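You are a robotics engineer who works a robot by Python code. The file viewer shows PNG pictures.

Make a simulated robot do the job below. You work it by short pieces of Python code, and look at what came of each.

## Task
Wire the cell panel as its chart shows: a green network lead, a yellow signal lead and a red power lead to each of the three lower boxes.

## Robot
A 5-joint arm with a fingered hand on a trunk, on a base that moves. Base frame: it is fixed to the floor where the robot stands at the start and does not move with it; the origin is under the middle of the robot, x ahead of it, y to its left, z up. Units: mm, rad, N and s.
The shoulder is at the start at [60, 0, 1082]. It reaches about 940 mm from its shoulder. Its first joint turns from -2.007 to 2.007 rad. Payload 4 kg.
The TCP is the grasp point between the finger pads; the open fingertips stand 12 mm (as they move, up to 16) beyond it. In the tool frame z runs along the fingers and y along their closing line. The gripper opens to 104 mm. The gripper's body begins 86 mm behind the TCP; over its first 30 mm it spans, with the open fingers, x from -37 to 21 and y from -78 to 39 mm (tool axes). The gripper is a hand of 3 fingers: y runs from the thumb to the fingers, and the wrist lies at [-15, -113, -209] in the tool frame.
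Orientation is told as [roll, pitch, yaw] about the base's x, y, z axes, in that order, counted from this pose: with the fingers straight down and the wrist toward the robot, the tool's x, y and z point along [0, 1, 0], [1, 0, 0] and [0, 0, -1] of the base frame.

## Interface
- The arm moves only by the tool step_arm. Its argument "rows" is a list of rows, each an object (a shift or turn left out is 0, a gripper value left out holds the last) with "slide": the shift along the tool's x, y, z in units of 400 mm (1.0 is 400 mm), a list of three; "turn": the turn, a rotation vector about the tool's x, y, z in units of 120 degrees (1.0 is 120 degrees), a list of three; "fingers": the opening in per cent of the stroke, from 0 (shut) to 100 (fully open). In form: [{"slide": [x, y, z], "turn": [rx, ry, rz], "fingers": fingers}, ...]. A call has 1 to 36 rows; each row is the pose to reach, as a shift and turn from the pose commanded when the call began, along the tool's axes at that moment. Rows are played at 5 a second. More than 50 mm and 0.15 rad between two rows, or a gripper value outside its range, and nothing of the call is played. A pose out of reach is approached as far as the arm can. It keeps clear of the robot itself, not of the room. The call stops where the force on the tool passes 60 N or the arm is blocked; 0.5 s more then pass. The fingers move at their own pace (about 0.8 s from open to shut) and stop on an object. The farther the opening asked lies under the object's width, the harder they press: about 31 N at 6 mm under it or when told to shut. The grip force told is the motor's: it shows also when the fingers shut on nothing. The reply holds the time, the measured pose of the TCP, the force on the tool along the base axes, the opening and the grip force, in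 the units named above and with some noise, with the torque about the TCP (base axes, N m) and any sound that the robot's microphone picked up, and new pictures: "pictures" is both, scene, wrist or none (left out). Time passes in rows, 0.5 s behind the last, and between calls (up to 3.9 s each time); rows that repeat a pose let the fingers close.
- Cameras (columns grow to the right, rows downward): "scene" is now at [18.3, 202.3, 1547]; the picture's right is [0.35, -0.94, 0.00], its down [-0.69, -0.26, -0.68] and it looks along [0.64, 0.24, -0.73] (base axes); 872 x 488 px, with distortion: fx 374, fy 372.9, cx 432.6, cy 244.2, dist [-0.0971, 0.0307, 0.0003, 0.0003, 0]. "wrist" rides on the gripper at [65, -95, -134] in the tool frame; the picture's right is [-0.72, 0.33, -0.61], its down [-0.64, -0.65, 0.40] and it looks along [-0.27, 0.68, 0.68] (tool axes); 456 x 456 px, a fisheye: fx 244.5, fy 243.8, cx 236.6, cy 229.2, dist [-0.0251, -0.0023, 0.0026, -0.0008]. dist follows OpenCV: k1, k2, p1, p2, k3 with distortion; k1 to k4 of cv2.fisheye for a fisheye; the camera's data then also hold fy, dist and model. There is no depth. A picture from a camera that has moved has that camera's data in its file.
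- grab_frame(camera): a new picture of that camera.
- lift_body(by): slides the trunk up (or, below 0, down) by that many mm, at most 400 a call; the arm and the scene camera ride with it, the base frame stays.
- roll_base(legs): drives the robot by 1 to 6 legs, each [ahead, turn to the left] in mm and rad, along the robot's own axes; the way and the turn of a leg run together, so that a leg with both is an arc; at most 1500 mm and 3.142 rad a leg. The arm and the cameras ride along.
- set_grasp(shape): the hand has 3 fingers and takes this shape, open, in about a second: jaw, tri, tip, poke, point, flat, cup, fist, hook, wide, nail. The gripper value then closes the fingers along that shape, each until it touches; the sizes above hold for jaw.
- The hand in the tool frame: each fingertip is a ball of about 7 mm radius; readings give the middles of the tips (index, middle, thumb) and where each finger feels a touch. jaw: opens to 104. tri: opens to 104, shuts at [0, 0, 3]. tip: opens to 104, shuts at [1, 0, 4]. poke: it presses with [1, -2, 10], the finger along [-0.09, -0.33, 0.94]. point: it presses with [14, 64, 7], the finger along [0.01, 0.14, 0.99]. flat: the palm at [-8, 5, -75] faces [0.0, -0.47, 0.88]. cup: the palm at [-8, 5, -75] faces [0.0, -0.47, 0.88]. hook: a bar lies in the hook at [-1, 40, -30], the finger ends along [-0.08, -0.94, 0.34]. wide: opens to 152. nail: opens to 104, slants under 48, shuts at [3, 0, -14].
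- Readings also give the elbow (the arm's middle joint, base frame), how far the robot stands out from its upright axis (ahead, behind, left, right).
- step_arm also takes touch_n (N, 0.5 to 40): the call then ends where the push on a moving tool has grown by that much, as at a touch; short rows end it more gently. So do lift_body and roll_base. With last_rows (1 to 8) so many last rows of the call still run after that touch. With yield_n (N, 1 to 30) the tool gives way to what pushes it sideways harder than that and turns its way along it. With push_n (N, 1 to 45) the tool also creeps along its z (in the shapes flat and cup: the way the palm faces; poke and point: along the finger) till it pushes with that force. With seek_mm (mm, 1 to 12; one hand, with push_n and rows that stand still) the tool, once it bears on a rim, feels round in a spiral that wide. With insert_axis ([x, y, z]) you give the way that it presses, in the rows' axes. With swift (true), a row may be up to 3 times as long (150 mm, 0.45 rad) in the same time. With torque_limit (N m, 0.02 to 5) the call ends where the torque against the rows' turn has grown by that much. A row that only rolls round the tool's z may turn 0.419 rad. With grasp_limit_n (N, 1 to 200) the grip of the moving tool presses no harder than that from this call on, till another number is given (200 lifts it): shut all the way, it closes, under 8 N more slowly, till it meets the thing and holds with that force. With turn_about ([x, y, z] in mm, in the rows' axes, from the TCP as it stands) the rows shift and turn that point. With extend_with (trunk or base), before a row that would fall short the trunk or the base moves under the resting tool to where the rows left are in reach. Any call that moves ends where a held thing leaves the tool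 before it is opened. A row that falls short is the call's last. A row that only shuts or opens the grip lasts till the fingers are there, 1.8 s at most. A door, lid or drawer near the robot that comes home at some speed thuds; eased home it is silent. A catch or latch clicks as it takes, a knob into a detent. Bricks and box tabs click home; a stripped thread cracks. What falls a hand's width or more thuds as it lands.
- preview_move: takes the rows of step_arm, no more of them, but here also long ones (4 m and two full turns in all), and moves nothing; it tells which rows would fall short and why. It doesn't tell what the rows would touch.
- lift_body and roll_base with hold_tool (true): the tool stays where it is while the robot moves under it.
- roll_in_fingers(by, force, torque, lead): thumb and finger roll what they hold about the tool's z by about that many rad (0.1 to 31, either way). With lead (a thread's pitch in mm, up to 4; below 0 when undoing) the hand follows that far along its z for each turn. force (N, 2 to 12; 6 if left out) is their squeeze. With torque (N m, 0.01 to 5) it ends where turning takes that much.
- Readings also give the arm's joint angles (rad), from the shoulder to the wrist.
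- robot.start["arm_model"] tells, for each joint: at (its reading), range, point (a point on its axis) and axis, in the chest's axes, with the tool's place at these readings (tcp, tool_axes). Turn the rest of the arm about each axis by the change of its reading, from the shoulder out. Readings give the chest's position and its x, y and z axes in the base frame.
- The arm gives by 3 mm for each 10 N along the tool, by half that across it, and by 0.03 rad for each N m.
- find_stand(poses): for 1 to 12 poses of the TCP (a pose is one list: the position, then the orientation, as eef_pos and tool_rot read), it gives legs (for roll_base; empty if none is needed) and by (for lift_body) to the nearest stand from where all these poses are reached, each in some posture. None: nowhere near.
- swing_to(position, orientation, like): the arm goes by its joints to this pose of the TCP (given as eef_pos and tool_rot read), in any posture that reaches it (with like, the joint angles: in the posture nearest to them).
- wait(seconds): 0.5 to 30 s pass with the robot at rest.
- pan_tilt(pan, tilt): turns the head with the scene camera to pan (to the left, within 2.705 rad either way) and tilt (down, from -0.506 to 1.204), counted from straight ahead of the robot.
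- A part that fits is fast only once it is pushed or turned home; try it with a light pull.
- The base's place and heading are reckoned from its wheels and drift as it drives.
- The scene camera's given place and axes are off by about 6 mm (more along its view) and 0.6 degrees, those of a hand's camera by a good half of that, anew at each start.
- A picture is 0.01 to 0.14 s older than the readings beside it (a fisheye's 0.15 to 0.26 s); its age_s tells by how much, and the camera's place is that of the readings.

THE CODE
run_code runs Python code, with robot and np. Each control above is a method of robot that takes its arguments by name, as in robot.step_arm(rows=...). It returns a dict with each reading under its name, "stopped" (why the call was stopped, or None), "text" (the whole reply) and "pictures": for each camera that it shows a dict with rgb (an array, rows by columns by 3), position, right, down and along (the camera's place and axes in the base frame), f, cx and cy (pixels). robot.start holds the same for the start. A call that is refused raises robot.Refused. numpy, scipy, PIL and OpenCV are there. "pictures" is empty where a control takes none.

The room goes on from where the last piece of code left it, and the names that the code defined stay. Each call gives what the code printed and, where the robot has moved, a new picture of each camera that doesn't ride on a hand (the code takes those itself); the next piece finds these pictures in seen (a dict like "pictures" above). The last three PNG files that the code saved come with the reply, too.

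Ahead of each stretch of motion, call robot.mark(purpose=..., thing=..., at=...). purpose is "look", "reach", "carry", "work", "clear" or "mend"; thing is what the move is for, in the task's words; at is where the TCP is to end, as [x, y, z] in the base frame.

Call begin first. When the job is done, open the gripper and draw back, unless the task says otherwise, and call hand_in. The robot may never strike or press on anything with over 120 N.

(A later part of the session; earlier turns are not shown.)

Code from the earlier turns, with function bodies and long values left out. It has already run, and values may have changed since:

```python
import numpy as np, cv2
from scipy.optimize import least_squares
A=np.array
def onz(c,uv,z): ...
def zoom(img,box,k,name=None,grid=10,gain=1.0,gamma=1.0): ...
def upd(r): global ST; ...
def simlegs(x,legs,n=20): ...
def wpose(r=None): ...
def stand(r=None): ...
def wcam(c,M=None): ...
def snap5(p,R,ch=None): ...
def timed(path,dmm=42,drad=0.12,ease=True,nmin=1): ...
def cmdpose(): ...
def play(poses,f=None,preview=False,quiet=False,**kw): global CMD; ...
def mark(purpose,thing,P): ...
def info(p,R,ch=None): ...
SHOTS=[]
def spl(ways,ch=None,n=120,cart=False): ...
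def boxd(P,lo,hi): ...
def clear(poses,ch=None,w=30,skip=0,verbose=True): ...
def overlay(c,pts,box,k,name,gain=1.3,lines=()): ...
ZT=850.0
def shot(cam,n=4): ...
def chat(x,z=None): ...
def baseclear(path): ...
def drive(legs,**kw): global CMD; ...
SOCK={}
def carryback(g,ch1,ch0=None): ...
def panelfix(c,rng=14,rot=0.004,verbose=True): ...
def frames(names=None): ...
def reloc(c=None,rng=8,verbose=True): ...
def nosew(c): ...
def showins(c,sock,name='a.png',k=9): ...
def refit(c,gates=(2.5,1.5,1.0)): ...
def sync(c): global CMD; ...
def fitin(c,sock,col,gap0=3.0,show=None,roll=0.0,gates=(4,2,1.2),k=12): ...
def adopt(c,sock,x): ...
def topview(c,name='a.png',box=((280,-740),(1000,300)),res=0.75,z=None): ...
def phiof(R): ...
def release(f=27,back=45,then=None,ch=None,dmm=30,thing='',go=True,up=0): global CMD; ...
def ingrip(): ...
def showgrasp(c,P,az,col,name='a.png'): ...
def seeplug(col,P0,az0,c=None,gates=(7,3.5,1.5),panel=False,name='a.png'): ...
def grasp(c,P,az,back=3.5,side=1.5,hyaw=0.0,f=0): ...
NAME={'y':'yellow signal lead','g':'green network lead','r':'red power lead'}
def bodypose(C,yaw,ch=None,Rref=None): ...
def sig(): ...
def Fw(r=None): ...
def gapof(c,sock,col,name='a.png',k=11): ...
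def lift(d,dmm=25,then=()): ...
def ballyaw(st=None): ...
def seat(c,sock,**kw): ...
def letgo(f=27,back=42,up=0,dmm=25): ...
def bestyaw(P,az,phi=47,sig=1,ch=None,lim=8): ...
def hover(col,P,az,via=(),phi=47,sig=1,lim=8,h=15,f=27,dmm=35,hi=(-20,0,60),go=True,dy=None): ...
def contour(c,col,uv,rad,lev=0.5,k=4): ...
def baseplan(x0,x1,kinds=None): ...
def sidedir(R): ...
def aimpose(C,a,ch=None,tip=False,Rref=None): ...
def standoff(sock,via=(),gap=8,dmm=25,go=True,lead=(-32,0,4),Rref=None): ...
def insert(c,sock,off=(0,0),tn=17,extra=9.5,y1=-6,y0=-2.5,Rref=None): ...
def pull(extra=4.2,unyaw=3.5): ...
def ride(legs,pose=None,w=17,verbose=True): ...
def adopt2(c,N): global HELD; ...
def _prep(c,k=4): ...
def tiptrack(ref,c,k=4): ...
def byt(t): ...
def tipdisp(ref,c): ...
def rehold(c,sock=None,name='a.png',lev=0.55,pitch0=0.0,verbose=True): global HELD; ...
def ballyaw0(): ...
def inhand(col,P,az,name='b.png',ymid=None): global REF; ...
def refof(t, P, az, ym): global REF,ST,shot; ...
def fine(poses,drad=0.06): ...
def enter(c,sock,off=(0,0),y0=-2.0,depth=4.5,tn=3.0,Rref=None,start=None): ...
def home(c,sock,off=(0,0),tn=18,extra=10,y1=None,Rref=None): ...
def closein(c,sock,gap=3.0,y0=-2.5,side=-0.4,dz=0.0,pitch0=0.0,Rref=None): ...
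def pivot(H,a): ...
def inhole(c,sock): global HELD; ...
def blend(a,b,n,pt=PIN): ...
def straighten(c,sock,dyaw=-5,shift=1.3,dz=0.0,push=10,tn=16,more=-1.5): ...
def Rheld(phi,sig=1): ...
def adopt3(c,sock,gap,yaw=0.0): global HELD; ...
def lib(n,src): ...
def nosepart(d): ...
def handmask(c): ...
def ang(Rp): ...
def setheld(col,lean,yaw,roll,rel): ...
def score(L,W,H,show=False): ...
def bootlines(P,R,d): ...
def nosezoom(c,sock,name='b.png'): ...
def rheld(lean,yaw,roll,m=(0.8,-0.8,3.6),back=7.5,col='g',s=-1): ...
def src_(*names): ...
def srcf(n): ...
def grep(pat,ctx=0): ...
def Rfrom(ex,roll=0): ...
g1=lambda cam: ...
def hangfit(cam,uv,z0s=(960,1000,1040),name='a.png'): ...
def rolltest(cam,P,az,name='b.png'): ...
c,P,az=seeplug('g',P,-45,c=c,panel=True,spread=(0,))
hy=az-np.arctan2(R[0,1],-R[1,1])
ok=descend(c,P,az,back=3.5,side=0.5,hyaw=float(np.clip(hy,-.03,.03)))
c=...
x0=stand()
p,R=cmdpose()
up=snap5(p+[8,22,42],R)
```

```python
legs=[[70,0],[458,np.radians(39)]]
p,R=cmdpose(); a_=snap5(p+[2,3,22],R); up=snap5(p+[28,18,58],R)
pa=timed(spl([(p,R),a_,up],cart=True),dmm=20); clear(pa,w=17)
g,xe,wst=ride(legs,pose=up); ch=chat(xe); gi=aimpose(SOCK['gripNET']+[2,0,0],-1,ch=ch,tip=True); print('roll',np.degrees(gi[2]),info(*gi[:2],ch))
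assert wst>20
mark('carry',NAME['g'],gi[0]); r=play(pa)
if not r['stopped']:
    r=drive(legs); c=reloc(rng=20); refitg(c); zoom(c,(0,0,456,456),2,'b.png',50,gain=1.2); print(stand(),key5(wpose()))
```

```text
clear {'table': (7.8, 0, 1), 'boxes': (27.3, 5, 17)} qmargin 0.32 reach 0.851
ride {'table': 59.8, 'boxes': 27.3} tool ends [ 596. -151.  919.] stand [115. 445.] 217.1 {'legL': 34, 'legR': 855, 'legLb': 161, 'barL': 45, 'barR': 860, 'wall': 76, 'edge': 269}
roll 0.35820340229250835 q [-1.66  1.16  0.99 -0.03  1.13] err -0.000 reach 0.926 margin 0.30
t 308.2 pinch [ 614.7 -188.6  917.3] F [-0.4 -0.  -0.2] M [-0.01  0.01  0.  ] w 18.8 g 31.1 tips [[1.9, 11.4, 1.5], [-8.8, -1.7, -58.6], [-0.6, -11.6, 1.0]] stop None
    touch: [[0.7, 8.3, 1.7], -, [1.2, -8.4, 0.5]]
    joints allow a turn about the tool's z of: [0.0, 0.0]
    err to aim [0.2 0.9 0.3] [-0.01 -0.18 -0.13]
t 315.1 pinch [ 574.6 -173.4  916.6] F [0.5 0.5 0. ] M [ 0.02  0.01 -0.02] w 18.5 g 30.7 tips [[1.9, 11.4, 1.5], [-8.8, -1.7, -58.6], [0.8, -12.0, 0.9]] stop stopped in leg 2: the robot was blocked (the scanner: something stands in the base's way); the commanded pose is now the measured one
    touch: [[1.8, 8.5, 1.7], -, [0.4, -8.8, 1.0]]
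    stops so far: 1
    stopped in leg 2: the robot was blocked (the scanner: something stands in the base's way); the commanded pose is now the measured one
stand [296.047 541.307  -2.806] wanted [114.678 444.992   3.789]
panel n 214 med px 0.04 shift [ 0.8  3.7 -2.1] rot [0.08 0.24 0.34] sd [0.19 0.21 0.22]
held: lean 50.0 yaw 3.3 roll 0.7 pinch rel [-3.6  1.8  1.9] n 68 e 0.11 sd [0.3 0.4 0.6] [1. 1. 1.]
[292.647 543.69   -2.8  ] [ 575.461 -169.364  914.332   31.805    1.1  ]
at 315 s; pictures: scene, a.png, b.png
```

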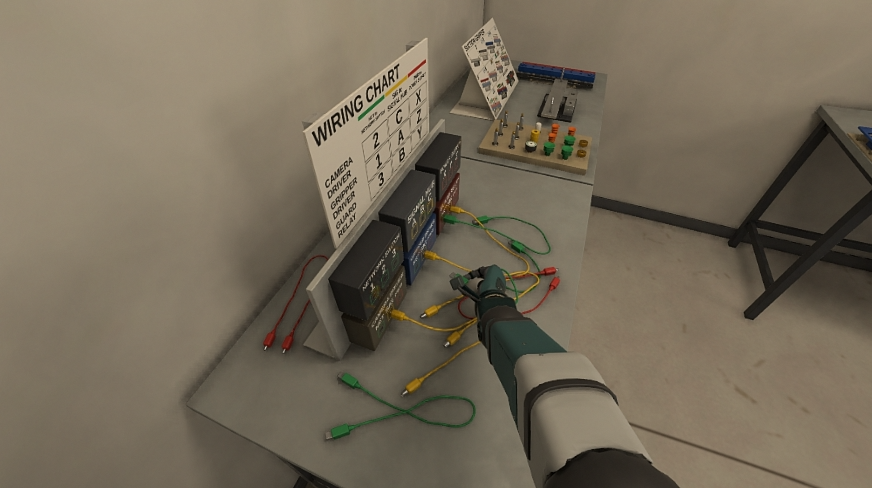

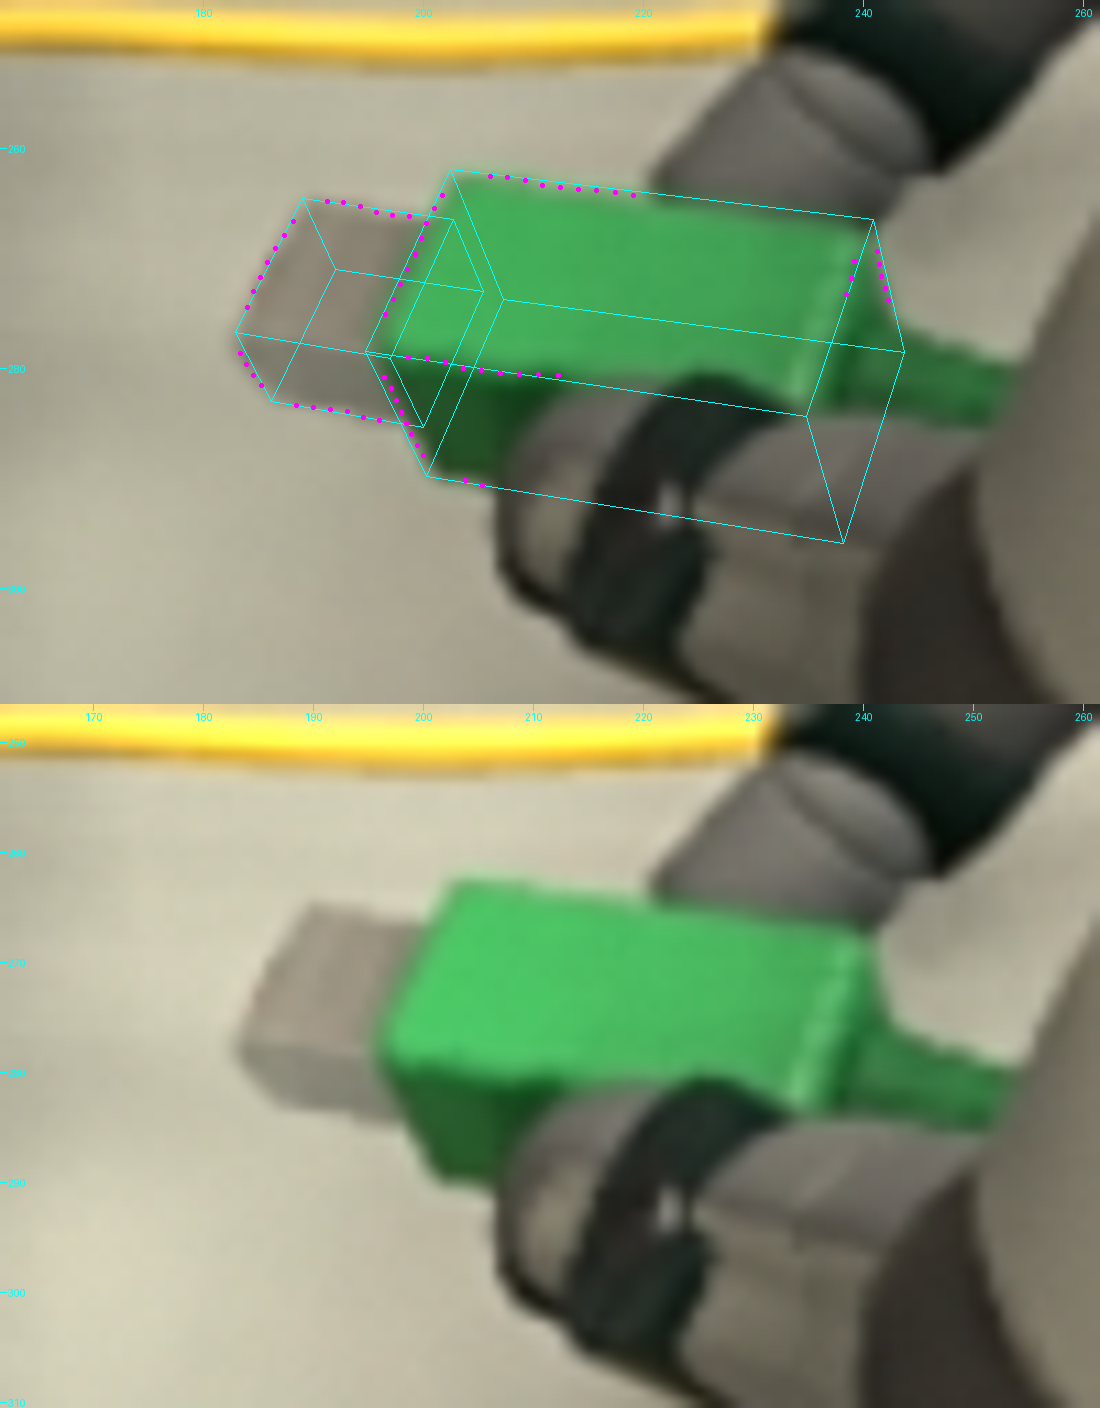

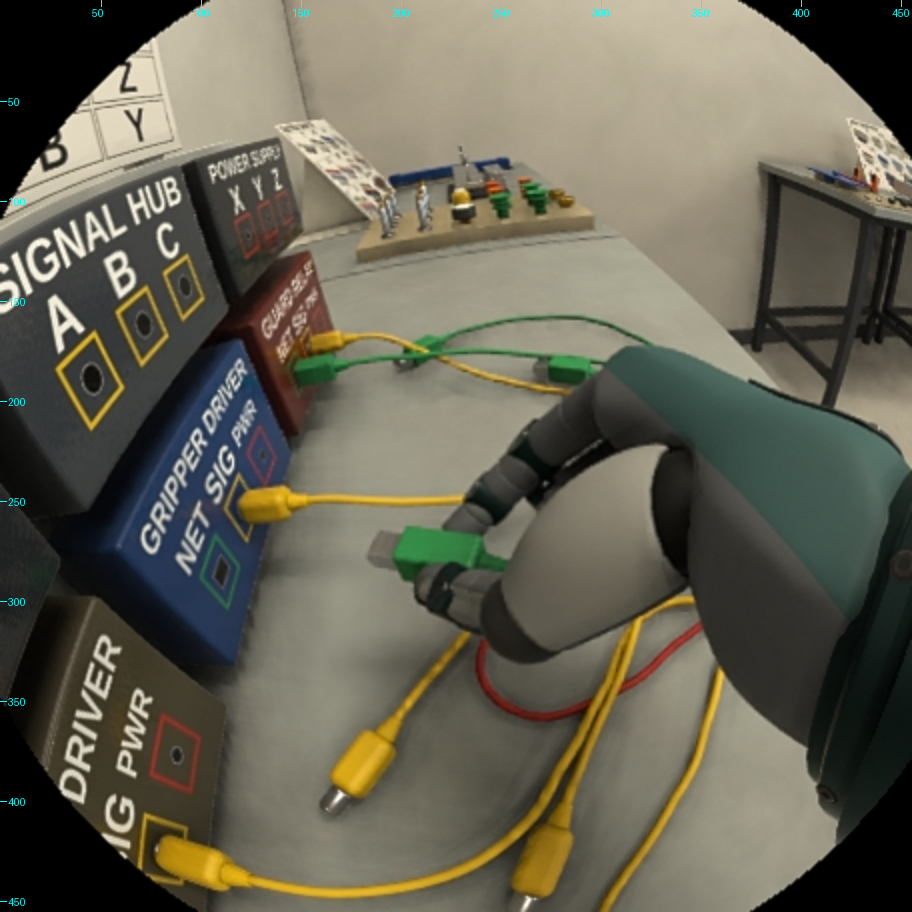

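```python
print(ST['text']); print([l for l in robot.start['text'].split('\n') if 'stands' in l])
print(set([tuple(s['st'].get('stands_out',s['st'].get('stands out',[0]))) for s in SHOTS if 'st' in s][-400:]) if 0 else [k for k in ST])
so=[(round(s['st']['clock']),[l for l in s['st']['text'].split('\n') if 'stands out' in l],[l for l in s['st']['text'].split('\n') if 'joint angles' in l]) for s in SHOTS[::12] if 'st' in s]
for x in so: print(x[0],x[1],x[2][0][:28] if x[2] else '')
```

```text
clock: 315.1
eef_pos: [517.0, 268.4, 918.2]
tool_rot: [0.859, 0.009, -1.198]
force: [0.0, 0.7, 0.0]
moment: [0.01, 0.02, -0.02]
grip_width: 18.5
grasp_force: 30.7
shape: tip
fingertips: [[1.9, 11.4, 1.5], [-8.8, -1.7, -58.6], [0.8, -12.0, 0.9]]
touch: [[1.8, 8.5, 1.7], -, [0.4, -8.8, 1.0]]
joint angles: [-1.632, 0.895, 0.0, 1.436, 0.0, -0.204, 1.101]
elbow: [58.8, 422.5, 1263.1]
trunk travel left (down, up): [-593.0, 397.0]
robot x, y, heading: [-179.5, 590.2, -2.037]
stands out: [286.0, 286.0, 790.0, 326.0]
chest position: [-177.3, 589.7, 1080.3]
chest axes: [[-0.4491, -0.8935, 0.0], [0.8935, -0.4491, -0.0003], [0.0003, -0.0001, 1.0]]
head pan, tilt: [1.6, 0.799]
stops so far: 1
stopped in leg 2: the robot was blocked (the scanner: something stands in the base's way); the commanded pose is now the measured one
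['stands out: [647.0, 286.0, 326.0, 396.0]']
['stopped', 'text', 'clock', 'eef_pos', 'tool_rot', 'force', 'moment', 'grip_width', 'grasp_force', 'shape', 'fingertips', 'touch', 'joint angles', 'elbow', 'trunk travel left (down, up)', 'robot x, y, heading', 'stands out', 'chest position', 'chest axes', 'head pan, tilt', 'stops so far', 'stopped in leg 2', 'pictures']
23 ['stands out: [352.0, 286.0, 750.0, 326.0]'] joint angles: [-1.227, 0.827
39 ['stands out: [403.0, 286.0, 747.0, 326.0]'] joint angles: [-1.162, 0.953
61 ['stands out: [395.0, 286.0, 823.0, 326.0]'] joint angles: [-1.211, 1.22,
86 ['stands out: [454.0, 286.0, 751.0, 326.0]'] joint angles: [-1.11, 1.11, 
99 ['stands out: [454.0, 286.0, 755.0, 326.0]'] joint angles: [-1.119, 1.194
137 ['stands out: [718.0, 286.0, 326.0, 457.0]'] joint angles: [0.613, 1.012,
165 ['stands out: [650.0, 286.0, 326.0, 326.0]'] joint angles: [0.304, 0.305,
205 ['stands out: [508.0, 286.0, 741.0, 326.0]'] joint angles: [-1.063, 1.134
222 ['stands out: [508.0, 286.0, 750.0, 326.0]'] joint angles: [-1.061, 1.133
303 ['stands out: [286.0, 286.0, 816.0, 326.0]'] joint angles: [-1.592, 1.016
at 315 s; pictures: none, as the robot has not moved
```

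```python
lib(44,'''
def baseclear(path):
    X=A(path,float); out={}; t=np.linspace(0,2*np.pi,48,endpoint=False)
    B=np.r_[np.stack([286*np.cos(t),286*np.sin(t)],1),[[a,s*326] for a in (-110,-55,0,55,110) for s in (1,-1)]]
    P=np.concatenate([x[:2]+B@Rz(x[2])[:2,:2].T for x in X])
    for k,(lo,hi) in {'legL':([362,168],[398,216]),'legR':([362,-800],[398,-670]),'legLb':([885,168],[940,216]),'barL':([380,172],[900,212]),'barR':([380,-800],[900,-670]),'wall':([975,-3000],[1100,3000])}.items(): out[k]=round(float(boxd(P,lo,hi).min()))
    out['edge']=round(float(boxd(X[:,:2],[326,-1900],[980,262]).min()))
    return {k:v for k,v in out.items() if v<150 or k in ('legL','edge')}
''')
x0=stand(); sync(c); g0=cmdpose()
for legs in ([[90,0],[125,np.radians(24)]],[[100,-.03],[115,np.radians(26)]],[[110,-.03],[105,np.radians(26)]],[[110,-.05],[105,np.radians(28)]]):
    pp=simlegs(x0,legs,10); x1=pp[-1]; ch=chat(x1); g=aimpose(SOCK['gripNET']+[2,0,0],-1,ch=ch,tip=True)
    print(x1[:2].round(),np.degrees(x1[2]).round(),'roll %.1f'%np.degrees(g[2]),info(*g[:2],ch),[baseclear(pp[i:i+1])['legL'] for i in range(0,21,2)],[carryback(g0,chat(x0),chat(x))[0][:2].round() for x in pp[::10]])
```

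```text
[102. 448.] -136.0 roll 2.5 q [-1.55  1.17  0.94  0.04  1.15] err -0.000 reach 0.935 margin 0.40 [12, 15, 8, 11, 15, 9, 14, 19, 24, 29, 34] [array([ 572., -170.]), array([ 488., -200.]), array([648., -90.])]
[100. 453.] -136.0 roll 2.3 q [-1.55  1.19  0.9   0.06  1.14] err -0.000 reach 0.941 margin 0.41 [12, 13, 6, 17, 9, 12, 12, 17, 24, 32, 36] [array([ 572., -170.]), array([ 456., -210.]), array([649., -82.])]
[ 99. 455.] -136.0 roll 2.2 q [-1.55  1.2   0.89  0.06  1.14] err -0.000 reach 0.944 margin 0.41 [12, 13, 7, 15, 7, 16, 16, 18, 24, 33, 37] [array([ 572., -170.]), array([ 447., -213.]), array([648., -81.])]
[ 99. 456.] -135.0 roll 2.1 q [-1.53  1.2   0.89  0.06  1.14] err -0.000 reach 0.944 margin 0.43 [12, 12, 9, 13, 6, 13, 20, 19, 26, 36, 35] [array([ 572., -170.]), array([ 432., -217.]), array([655., -71.])]
at 315 s; pictures: none, as the robot has not moved
```

```python
r=upd(robot.pan_tilt(pan=2.6,tilt=1.2)); cs=shot('scene',n=2); w=wcam(cs)
x0=stand(); t=np.linspace(0,2*np.pi,60)
overlay(w,[A([365,215,0]),A([365,215,150]),A([365,215,300])],(0,0,872,488),2,'a.png',lines=[[np.r_[x0[:2]+286*A([np.cos(a),np.sin(a)]),200] for a in t]],gain=1.3)
```

```text
at 317 s; pictures: scene, a.png
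```

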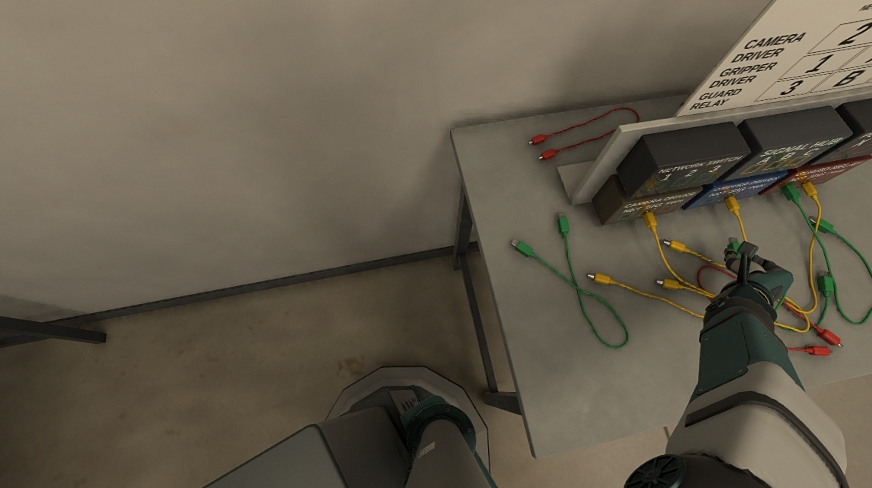

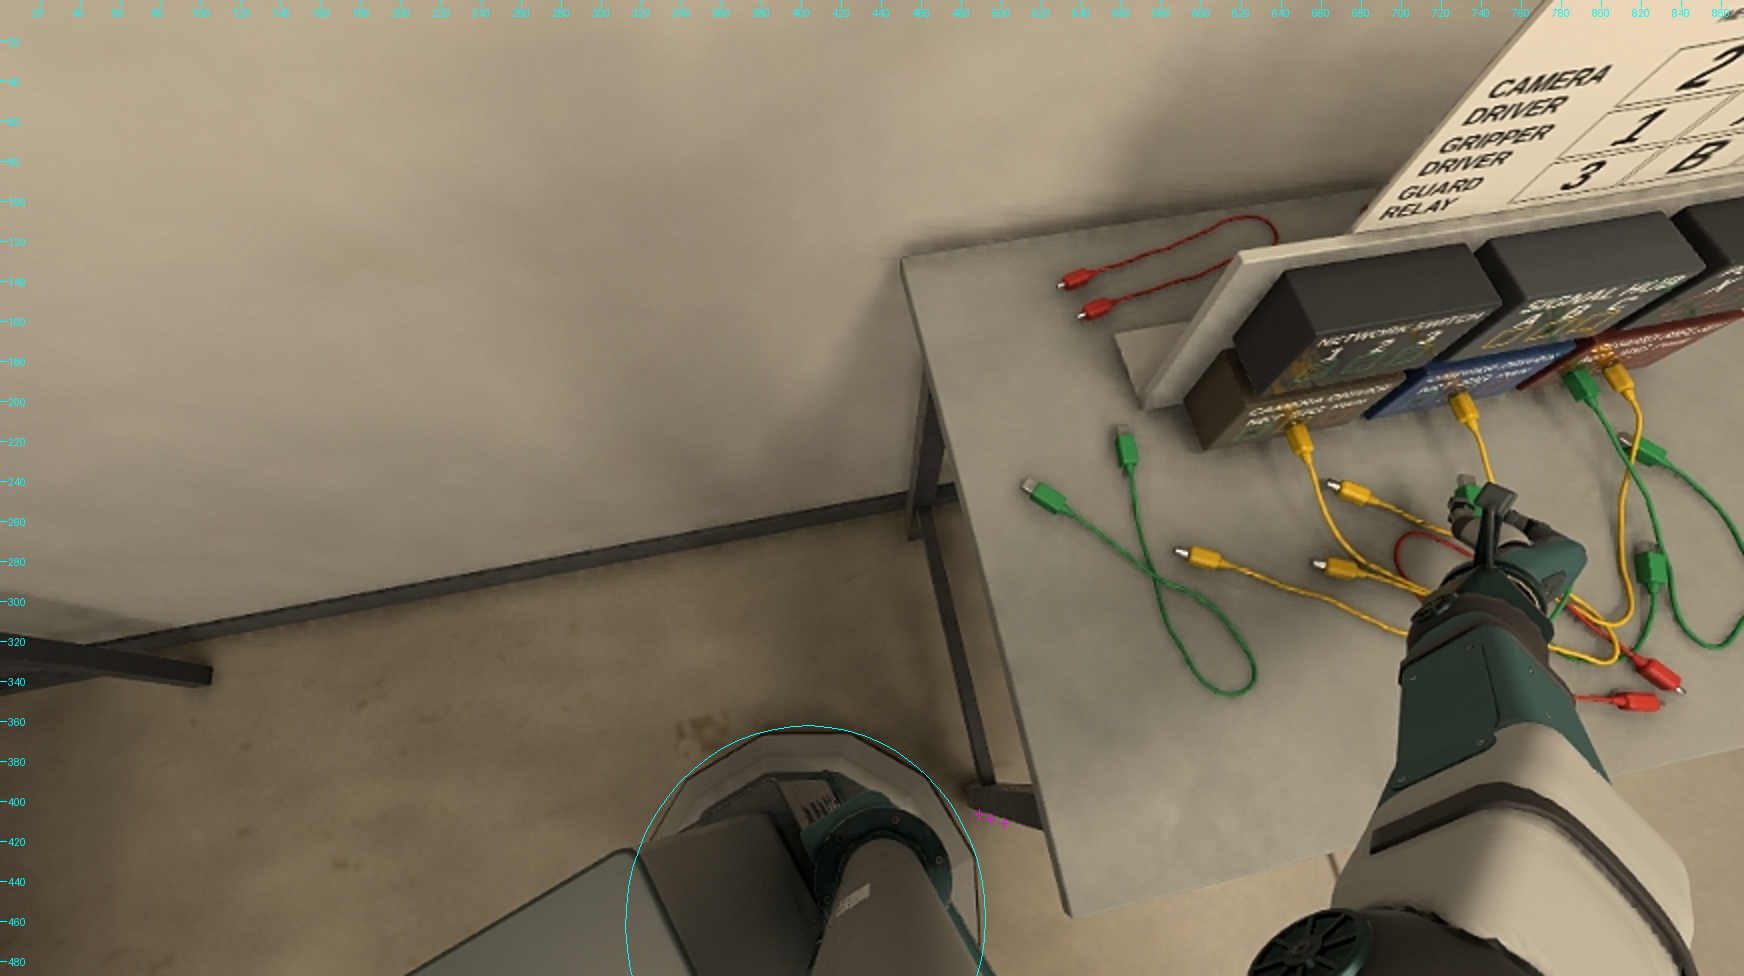

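```python
zoom(cs,(380,350,560,488),8,'a.png',10,gain=1.8)
for uv in ((484,393),(484,403),(520,394),(520,414),(535,458),(453,269)): print(uv,[onz(w,uv,z).round() for z in (0,)],onz(w,uv,ZT).round())
print(w['position'],stand())
for uv in ((487,427),(464,388),(423,366),(381,366),(343,389)): print(uv,[round(np.linalg.norm(onz(w,uv,z)[:2]-x0[:2])) for z in (0,100,200,300)])
```

```text
(484, 393) [array([416., 222.,   0.])] [445. 317. 850.]
(484, 403) [array([381., 231.,   0.])] [430. 320. 850.]
(520, 394) [array([384.,  89.,   0.])] [431. 258. 850.]
(520, 414) [array([315., 108.,   0.])] [401. 266. 850.]
(535, 458) [array([156.,  93.,   0.])] [332. 260. 850.]
(453, 269) [array([925., 232.,   0.])] [668. 321. 850.]
[ 468.117  390.006 1512.148] [292.647 543.69   -2.8  ]
(487, 427) [304, 294, 285, 277]
(464, 388) [296, 291, 287, 282]
(423, 366) [291, 287, 282, 278]
(381, 366) [304, 294, 284, 275]
(343, 389) [318, 299, 282, 265]
at 317 s; pictures: a.png
```

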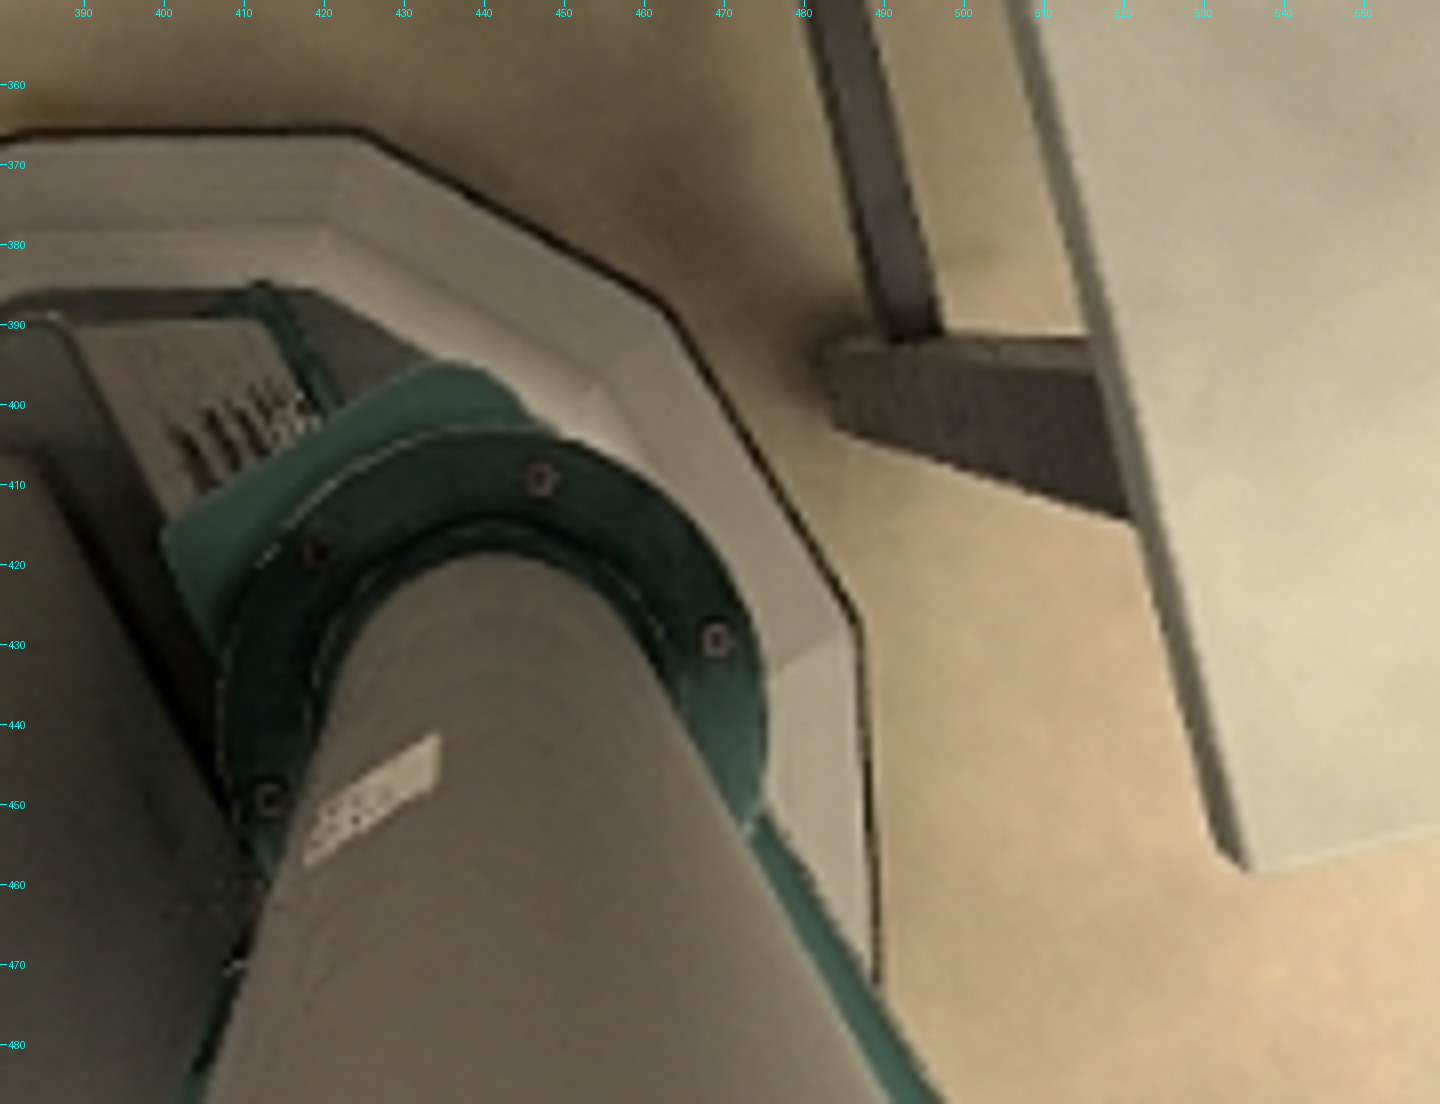

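```python
lib(45,'''
LEGS={'legL':([378,193],[416,231]),'legR':([372,-800],[412,-665]),'legLb':([885,193],[925,231]),'barL':([400,197],[900,227]),'barR':([400,-790],[900,-670]),'wall':([975,-3000],[1100,3000])}
def baseclear(path):
    """centre distance less 326 (what the scanner wants to the sides; 286 will do straight ahead)"""
    P=A(path,float)[:,:2]; out={k:round(float(boxd(P,lo,hi).min()-326)) for k,(lo,hi) in LEGS.items()}
    out['edge']=round(float(boxd(P,[326,-1900],[980,262]).min()))
    return {k:v for k,v in out.items() if v<150 or k in ('legL','edge')}
''')
x0=stand(); g0=cmdpose(); best=[]
def mk(y): return [[-y[0],-y[0]*0.00149+y[5]],[y[1],y[2]],[y[3],y[4]]]
def cost(y):
    pp=simlegs(x0,mk(y),10); d=boxd(pp[:,:2],*LEGS['legL']); H=A([carryback(g0,chat(x0),chat(x))[0][:2] for x in pp[::5]])
    return np.r_[(pp[-1,:2]-[108,455])/2,np.clip(348-d[12:],0,None)/1.5,np.clip(d[0]-1-d[:12],0,None),(H[:,0]-560)/60,(y[0])/80,(H[-1,0]-600)/15]
s=least_squares(cost,[130,70,-.15,290,.8,0],x_scale=[50,50,.1,50,.1,.1]); legs=mk(s.x); print(np.round(legs,3))
pp=simlegs(x0,legs,10); x1=pp[-1]; ch=chat(x1); g=aimpose(SOCK['gripNET']+[2,0,0],-1,ch=ch,tip=True)
print(x1[:2].round(),np.degrees(x1[2]).round(),'roll %.1f'%np.degrees(g[2]),info(*g[:2],ch),[baseclear(pp[i:i+1])['legL'] for i in range(0,31,2)],[carryback(g0,chat(x0),chat(x))[0][:2].round() for x in pp[::5]])
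```

```text
[[ -10.69     0.116]
 [-684.089   -1.087]
 [ 912.973    1.339]]
[105. 458.] -139.0 roll 1.1 q [-1.59  1.2   0.88  0.05  1.13] err -0.000 reach 0.944 margin 0.36 [-2, -2, -1, -1, -1, 0, 38, 84, 142, 205, 269, 185, 110, 56, 22, 29] [array([ 572., -170.]), array([ 618., -151.]), array([ 663., -129.]), array([ 593., -155.]), array([ 520., -142.]), array([ 577., -142.]), array([ 622., -107.])]
at 317 s; pictures: none, as the robot has not moved
```

```python
def mk(y): return [[-y[0],y[1]],[0,y[2]],[y[3],y[4]]]
for L0 in (120,180,240):
    def cost(y):
        yy=np.r_[L0,y]; pp=simlegs(x0,mk(yy),10); d=boxd(pp[:,:2],*LEGS['legL']); H=A([carryback(g0,chat(x0),chat(x))[0][:2] for x in pp[::5]])
        return np.r_[(pp[-1,:2]-[108,455])/2,np.clip(346-d[21:],0,None)/1.0,np.clip(d[0]-1-d[:12],0,None),(H[:,0]-560)/60,(H[-1,0]-600)/25]
    s=least_squares(cost,[-.1,-.2,L0+220,.7],x_scale=[.1,.1,50,.1]); legs=mk(np.r_[L0,s.x]); print(np.round(legs,3).tolist())
    pp=simlegs(x0,legs,10); x1=pp[-1]; ch=chat(x1); g=aimpose(SOCK['gripNET']+[2,0,0],-1,ch=ch,tip=True)
    print(x1[:2].round(),np.degrees(x1[2]).round(),'roll %.1f'%np.degrees(g[2]),info(*g[:2],ch),[baseclear(pp[i:i+1])['legL'] for i in range(0,31,2)],[carryback(g0,chat(x0),chat(x))[0][:2].round() for x in pp[::5]])
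```

```text
[[-120.0, -0.021], [0.0, -0.31], [333.314, 0.77]]
[106. 457.] -135.0 roll 1.1 q [-1.52  1.18  0.93  0.02  1.13] err -0.000 reach 0.936 margin 0.43 [-2, 1, 5, 11, 18, 26, 26, 26, 26, 26, 26, 22, 20, 20, 23, 28] [array([ 572., -170.]), array([ 621., -153.]), array([ 671., -137.]), array([ 556., -169.]), array([ 439., -183.]), array([ 562., -148.]), array([663., -70.])]
[[-180.0, -0.141], [0.0, -0.245], [394.648, 0.804]]
[106. 457.] -136.0 roll 1.1 q [-1.54  1.18  0.92  0.03  1.13] err 0.000 reach 0.938 margin 0.41 [-2, 2, 9, 19, 28, 38, 38, 38, 38, 38, 38, 32, 23, 20, 21, 28] [array([ 572., -170.]), array([ 607., -161.]), array([ 643., -154.]), array([ 550., -170.]), array([ 457., -175.]), array([ 564., -148.]), array([651., -81.])]
[[-240.0, -0.235], [0.0, -0.214], [456.239, 0.856]]
[106. 457.] -137.0 roll 1.1 q [-1.55  1.18  0.92  0.03  1.13] err 0.000 reach 0.938 margin 0.40 [-2, 4, 15, 26, 39, 56, 56, 56, 56, 56, 56, 42, 30, 21, 20, 28] [array([ 572., -170.]), array([ 602., -164.]), array([ 632., -162.]), array([ 551., -169.]), array([ 469., -167.]), array([ 566., -147.]), array([646., -87.])]
at 317 s; pictures: none, as the robot has not moved
```

```python
L0=200
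def cost(y):
    yy=np.r_[L0,y]; pp=simlegs(x0,mk(yy),10); d=boxd(pp[:,:2],*LEGS['legL']); H=A([carryback(g0,chat(x0),chat(x))[0][:2] for x in pp[::5]])
    return np.r_[(pp[-1,:2]-[108,457])/2,np.clip(346-d[21:],0,None)/1.0,np.clip(d[0]-1-d[:12],0,None),(H[:,0]-560)/50,(H[-1,0]-590)/8]
s=least_squares(cost,[-.1,-.2,L0+220,.7],x_scale=[.1,.1,50,.1]); legs=mk(np.r_[L0,s.x]); print(np.round(legs,3).tolist())
pp=simlegs(x0,legs,10); x1=pp[-1]; ch=chat(x1); g=aimpose(SOCK['gripNET']+[2,0,0],-1,ch=ch,tip=True)
print(x1[:2].round(),np.degrees(x1[2]).round(),'roll %.1f'%np.degrees(g[2]),info(*g[:2],ch),[baseclear(pp[i:i+1])['legL'] for i in range(0,31,2)],[carryback(g0,chat(x0),chat(x))[0][:2].round() for x in pp[::5]])
ride(legs)
```

```text
[[-200.0, -0.153], [0.0, -0.206], [412.997, 0.705]]
[103. 463.] -141.0 roll 0.8 q [-1.61  1.22  0.84  0.07  1.12] err -0.000 reach 0.952 margin 0.34 [-2, 3, 11, 22, 32, 46, 46, 46, 46, 46, 46, 35, 23, 19, 22, 33] [array([ 572., -170.]), array([ 612., -159.]), array([ 653., -152.]), array([ 575., -165.]), array([ 497., -170.]), array([ 558., -152.]), array([ 609., -114.])]
ride {'table': 59.2, 'boxes': 10.4, 'plate': 68.4, 'chart': 75.4} tool ends [ 609. -114.  918.] stand [103. 463.] -140.6 {'legL': -2, 'barL': 8, 'edge': 284}
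at 317 s; pictures: none, as the robot has not moved
```

```python
legs=[[-205,-0.195],[0,-0.185],[418,0.745]]
pp=simlegs(x0,legs,10); x1=pp[-1]; ch=chat(x1); g=aimpose(SOCK['gripNET']+[2,0,0],-1,ch=ch,tip=True)
print(x1[:2].round(),np.degrees(x1[2]).round(),'roll %.1f'%np.degrees(g[2]),info(*g[:2],ch),[baseclear(pp[i:i+1])['legL'] for i in range(0,31,2)],[carryback(g0,chat(x0),chat(x))[0][:2].round() for x in pp[::5]])
_,_,wst=ride(legs); dmin=min(baseclear(pp[i:i+1])['legL'] for i in range(12,31))
if wst>18 and dmin>=15:
    mark('carry',NAME['g'],g[0]); r=drive(legs); c=reloc(rng=20); refitg(c); zoom(c,(0,0,456,456),2,'b.png',50,gain=1.2); print(stand(),key5(wpose()))
```

```text
[105. 459.] -139.0 roll 1.0 q [-1.6   1.2   0.88  0.05  1.13] err -0.000 reach 0.945 margin 0.36 [-2, 3, 11, 21, 31, 44, 44, 44, 44, 44, 44, 33, 22, 17, 19, 29] [array([ 572., -170.]), array([ 600., -164.]), array([ 627., -161.]), array([ 557., -170.]), array([ 486., -173.]), array([ 560., -153.]), array([ 621., -108.])]
ride {'table': 59.2, 'boxes': 31.6} tool ends [ 621. -108.  918.] stand [105. 459.] -139.5 {'legL': -2, 'barL': 8, 'edge': 284}
t 321.7 pinch [ 641.9 -102.   916. ] F [-0.1 -0.7 -0.4] M [0.04 0.01 0.  ] w 18.4 g 31.0 tips [[1.9, 11.4, 1.5], [-8.8, -1.7, -58.6], [0.8, -12.0, 0.9]] stop None
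    touch: [[1.8, 8.6, 1.3], -, [1.3, -6.5, 0.8]]
    stops so far: 1
stand [125.391 465.327  -2.436] wanted [105.448 459.153  -2.435]
panel n 270 med px 0.06 shift [2.7 2.6 1.8] rot [0.04 0.25 0.38] sd [0.12 0.08 0.08]
held: lean 49.3 yaw 3.6 roll 1.3 pinch rel [-3.8  2.2  2. ] n 57 e 0.11 sd [0.3 0.4 0.6] [1.  1.2 1.1]
[124.361 464.914  -2.429] [644.659 -98.97  917.531  31.966   1.1  ]
at 322 s; pictures: scene, a.png, b.png
```

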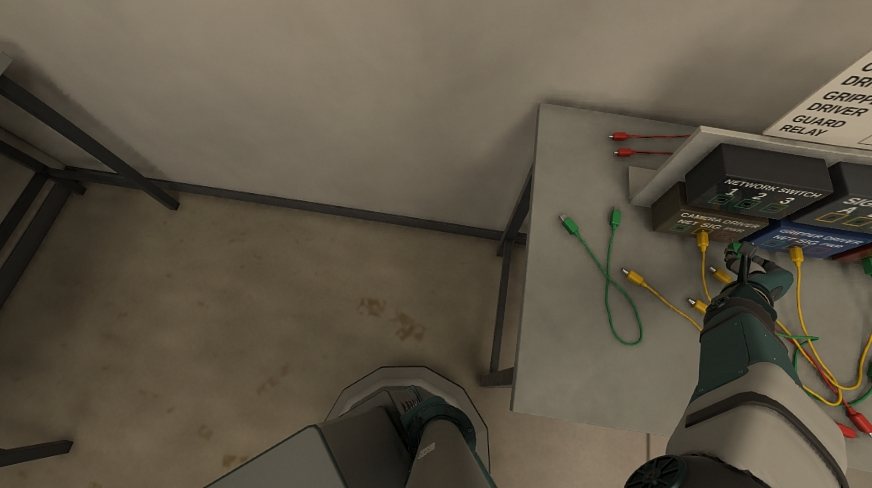

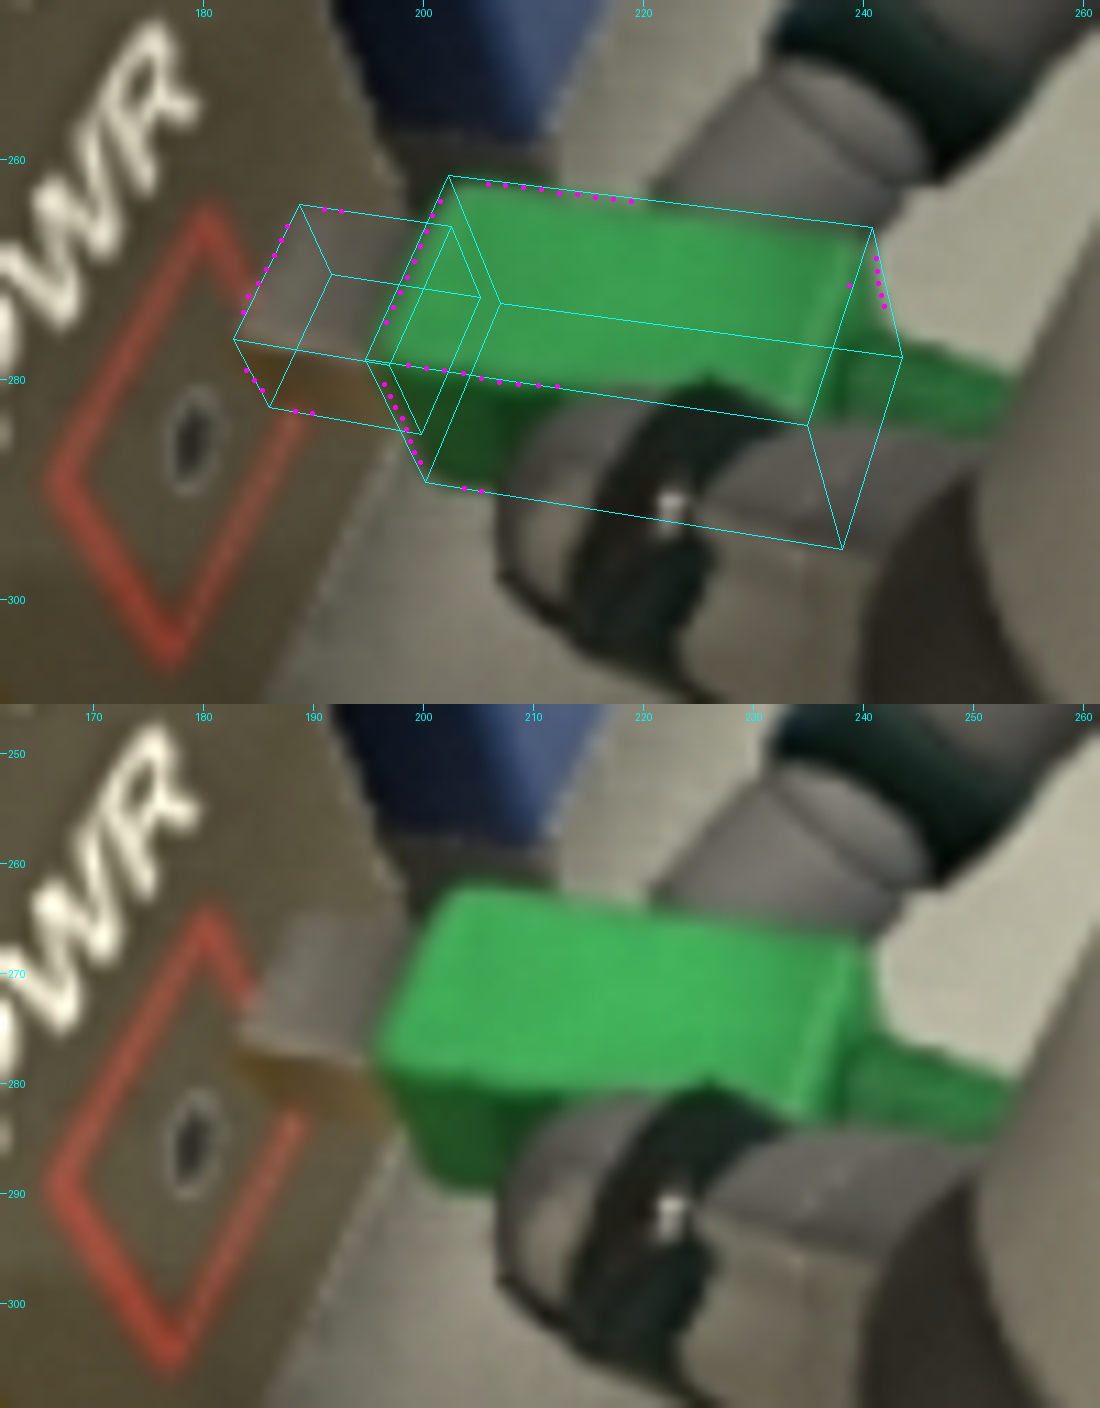

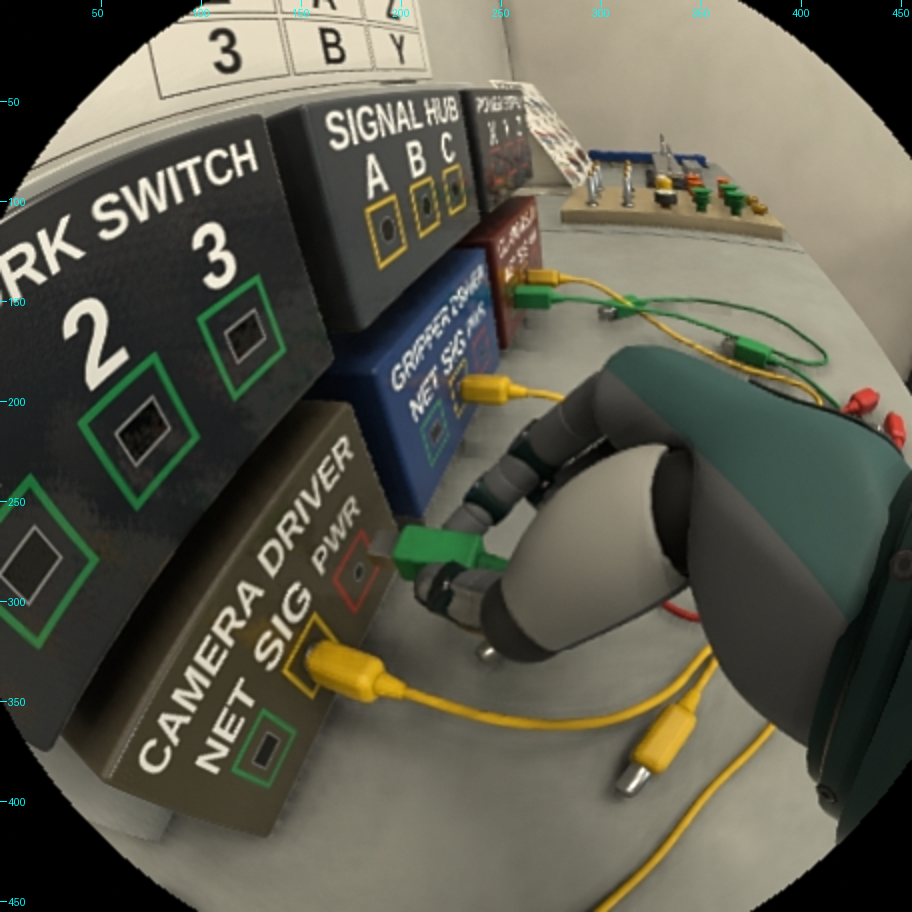

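```python
S=SOCK['gripNET']; sync(c)
for y,p_ in ((-2,0),(-1,0),(0,0),(0,-1.5),(-1,-1.5)): g=aim2(S+[2,0,0],y,p_); print(y,p_,'roll %.1f'%np.degrees(g[2]),info(*g[:2]))
g=aim2(S+[-6,0,0],-1,0); m=aim2(S+[-24,22,7],-1,0)
pa=timed(spl([cmdpose(),m[:2],g[:2]],cart=True),dmm=20); b,qm,rm=clear(pa,w=17)
assert rm<.985
r=play(pa); c=reloc(); refitg(c,'gripNET')
```

```text
-2 0 roll 1.3 q [-1.57  1.16  0.95  0.04  1.13] err -0.000 reach 0.934 margin 0.39
-1 0 roll -1.1 q [-1.57  1.16  0.97 -0.01  1.1 ] err -0.000 reach 0.930 margin 0.39
0 0 roll -3.7 q [-1.57  1.16  0.99 -0.06  1.06] err -0.000 reach 0.926 margin 0.39
0 -1.5 roll -1.9 q [-1.57  1.16  0.96  0.01  1.06] err -0.000 reach 0.932 margin 0.39
-1 -1.5 roll 0.7 q [-1.57  1.17  0.93  0.06  1.1 ] err 0.000 reach 0.936 margin 0.39
clear {'table': (38.5, 7, 1), 'boxes': (23.9, 7, 1)} qmargin 0.33 reach 0.920
t 324.3 pinch [ 653.7 -189.9  896.3] F [ 0.1  0.2 -1.5] M [-0.02  0.01  0.03] w 18.3 g 30.9 tips [[1.9, 11.4, 1.5], [-8.8, -1.7, -58.6], [0.8, -12.0, 0.9]] stop None
    touch: [[1.7, 8.4, 1.9], -, [1.6, -6.8, 0.8]]
    joints allow a turn about the tool's z of: [0.0, 0.0]
    stops so far: 1
    err to aim [-0.9  0.8  0.4] [-0.13 -0.5  -0.16]
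panel n 222 med px 0.05 shift [ 3.   0.9 -0.2] rot [0.03 0.23 0.14] sd [0.09 0.08 0.09]
held: lean 48.6 yaw 3.7 roll 0.7 pinch rel [-3.9  2.3  2.3] n 58 e 0.12 sd [0.2 0.4 0.6] [1.  1.2 1.2]
nose - socket [-3.95  1.36 -0.25] yaw -0.9 pitch 0.9 roll -1.5
at 324 s; pictures: scene, a.png
```

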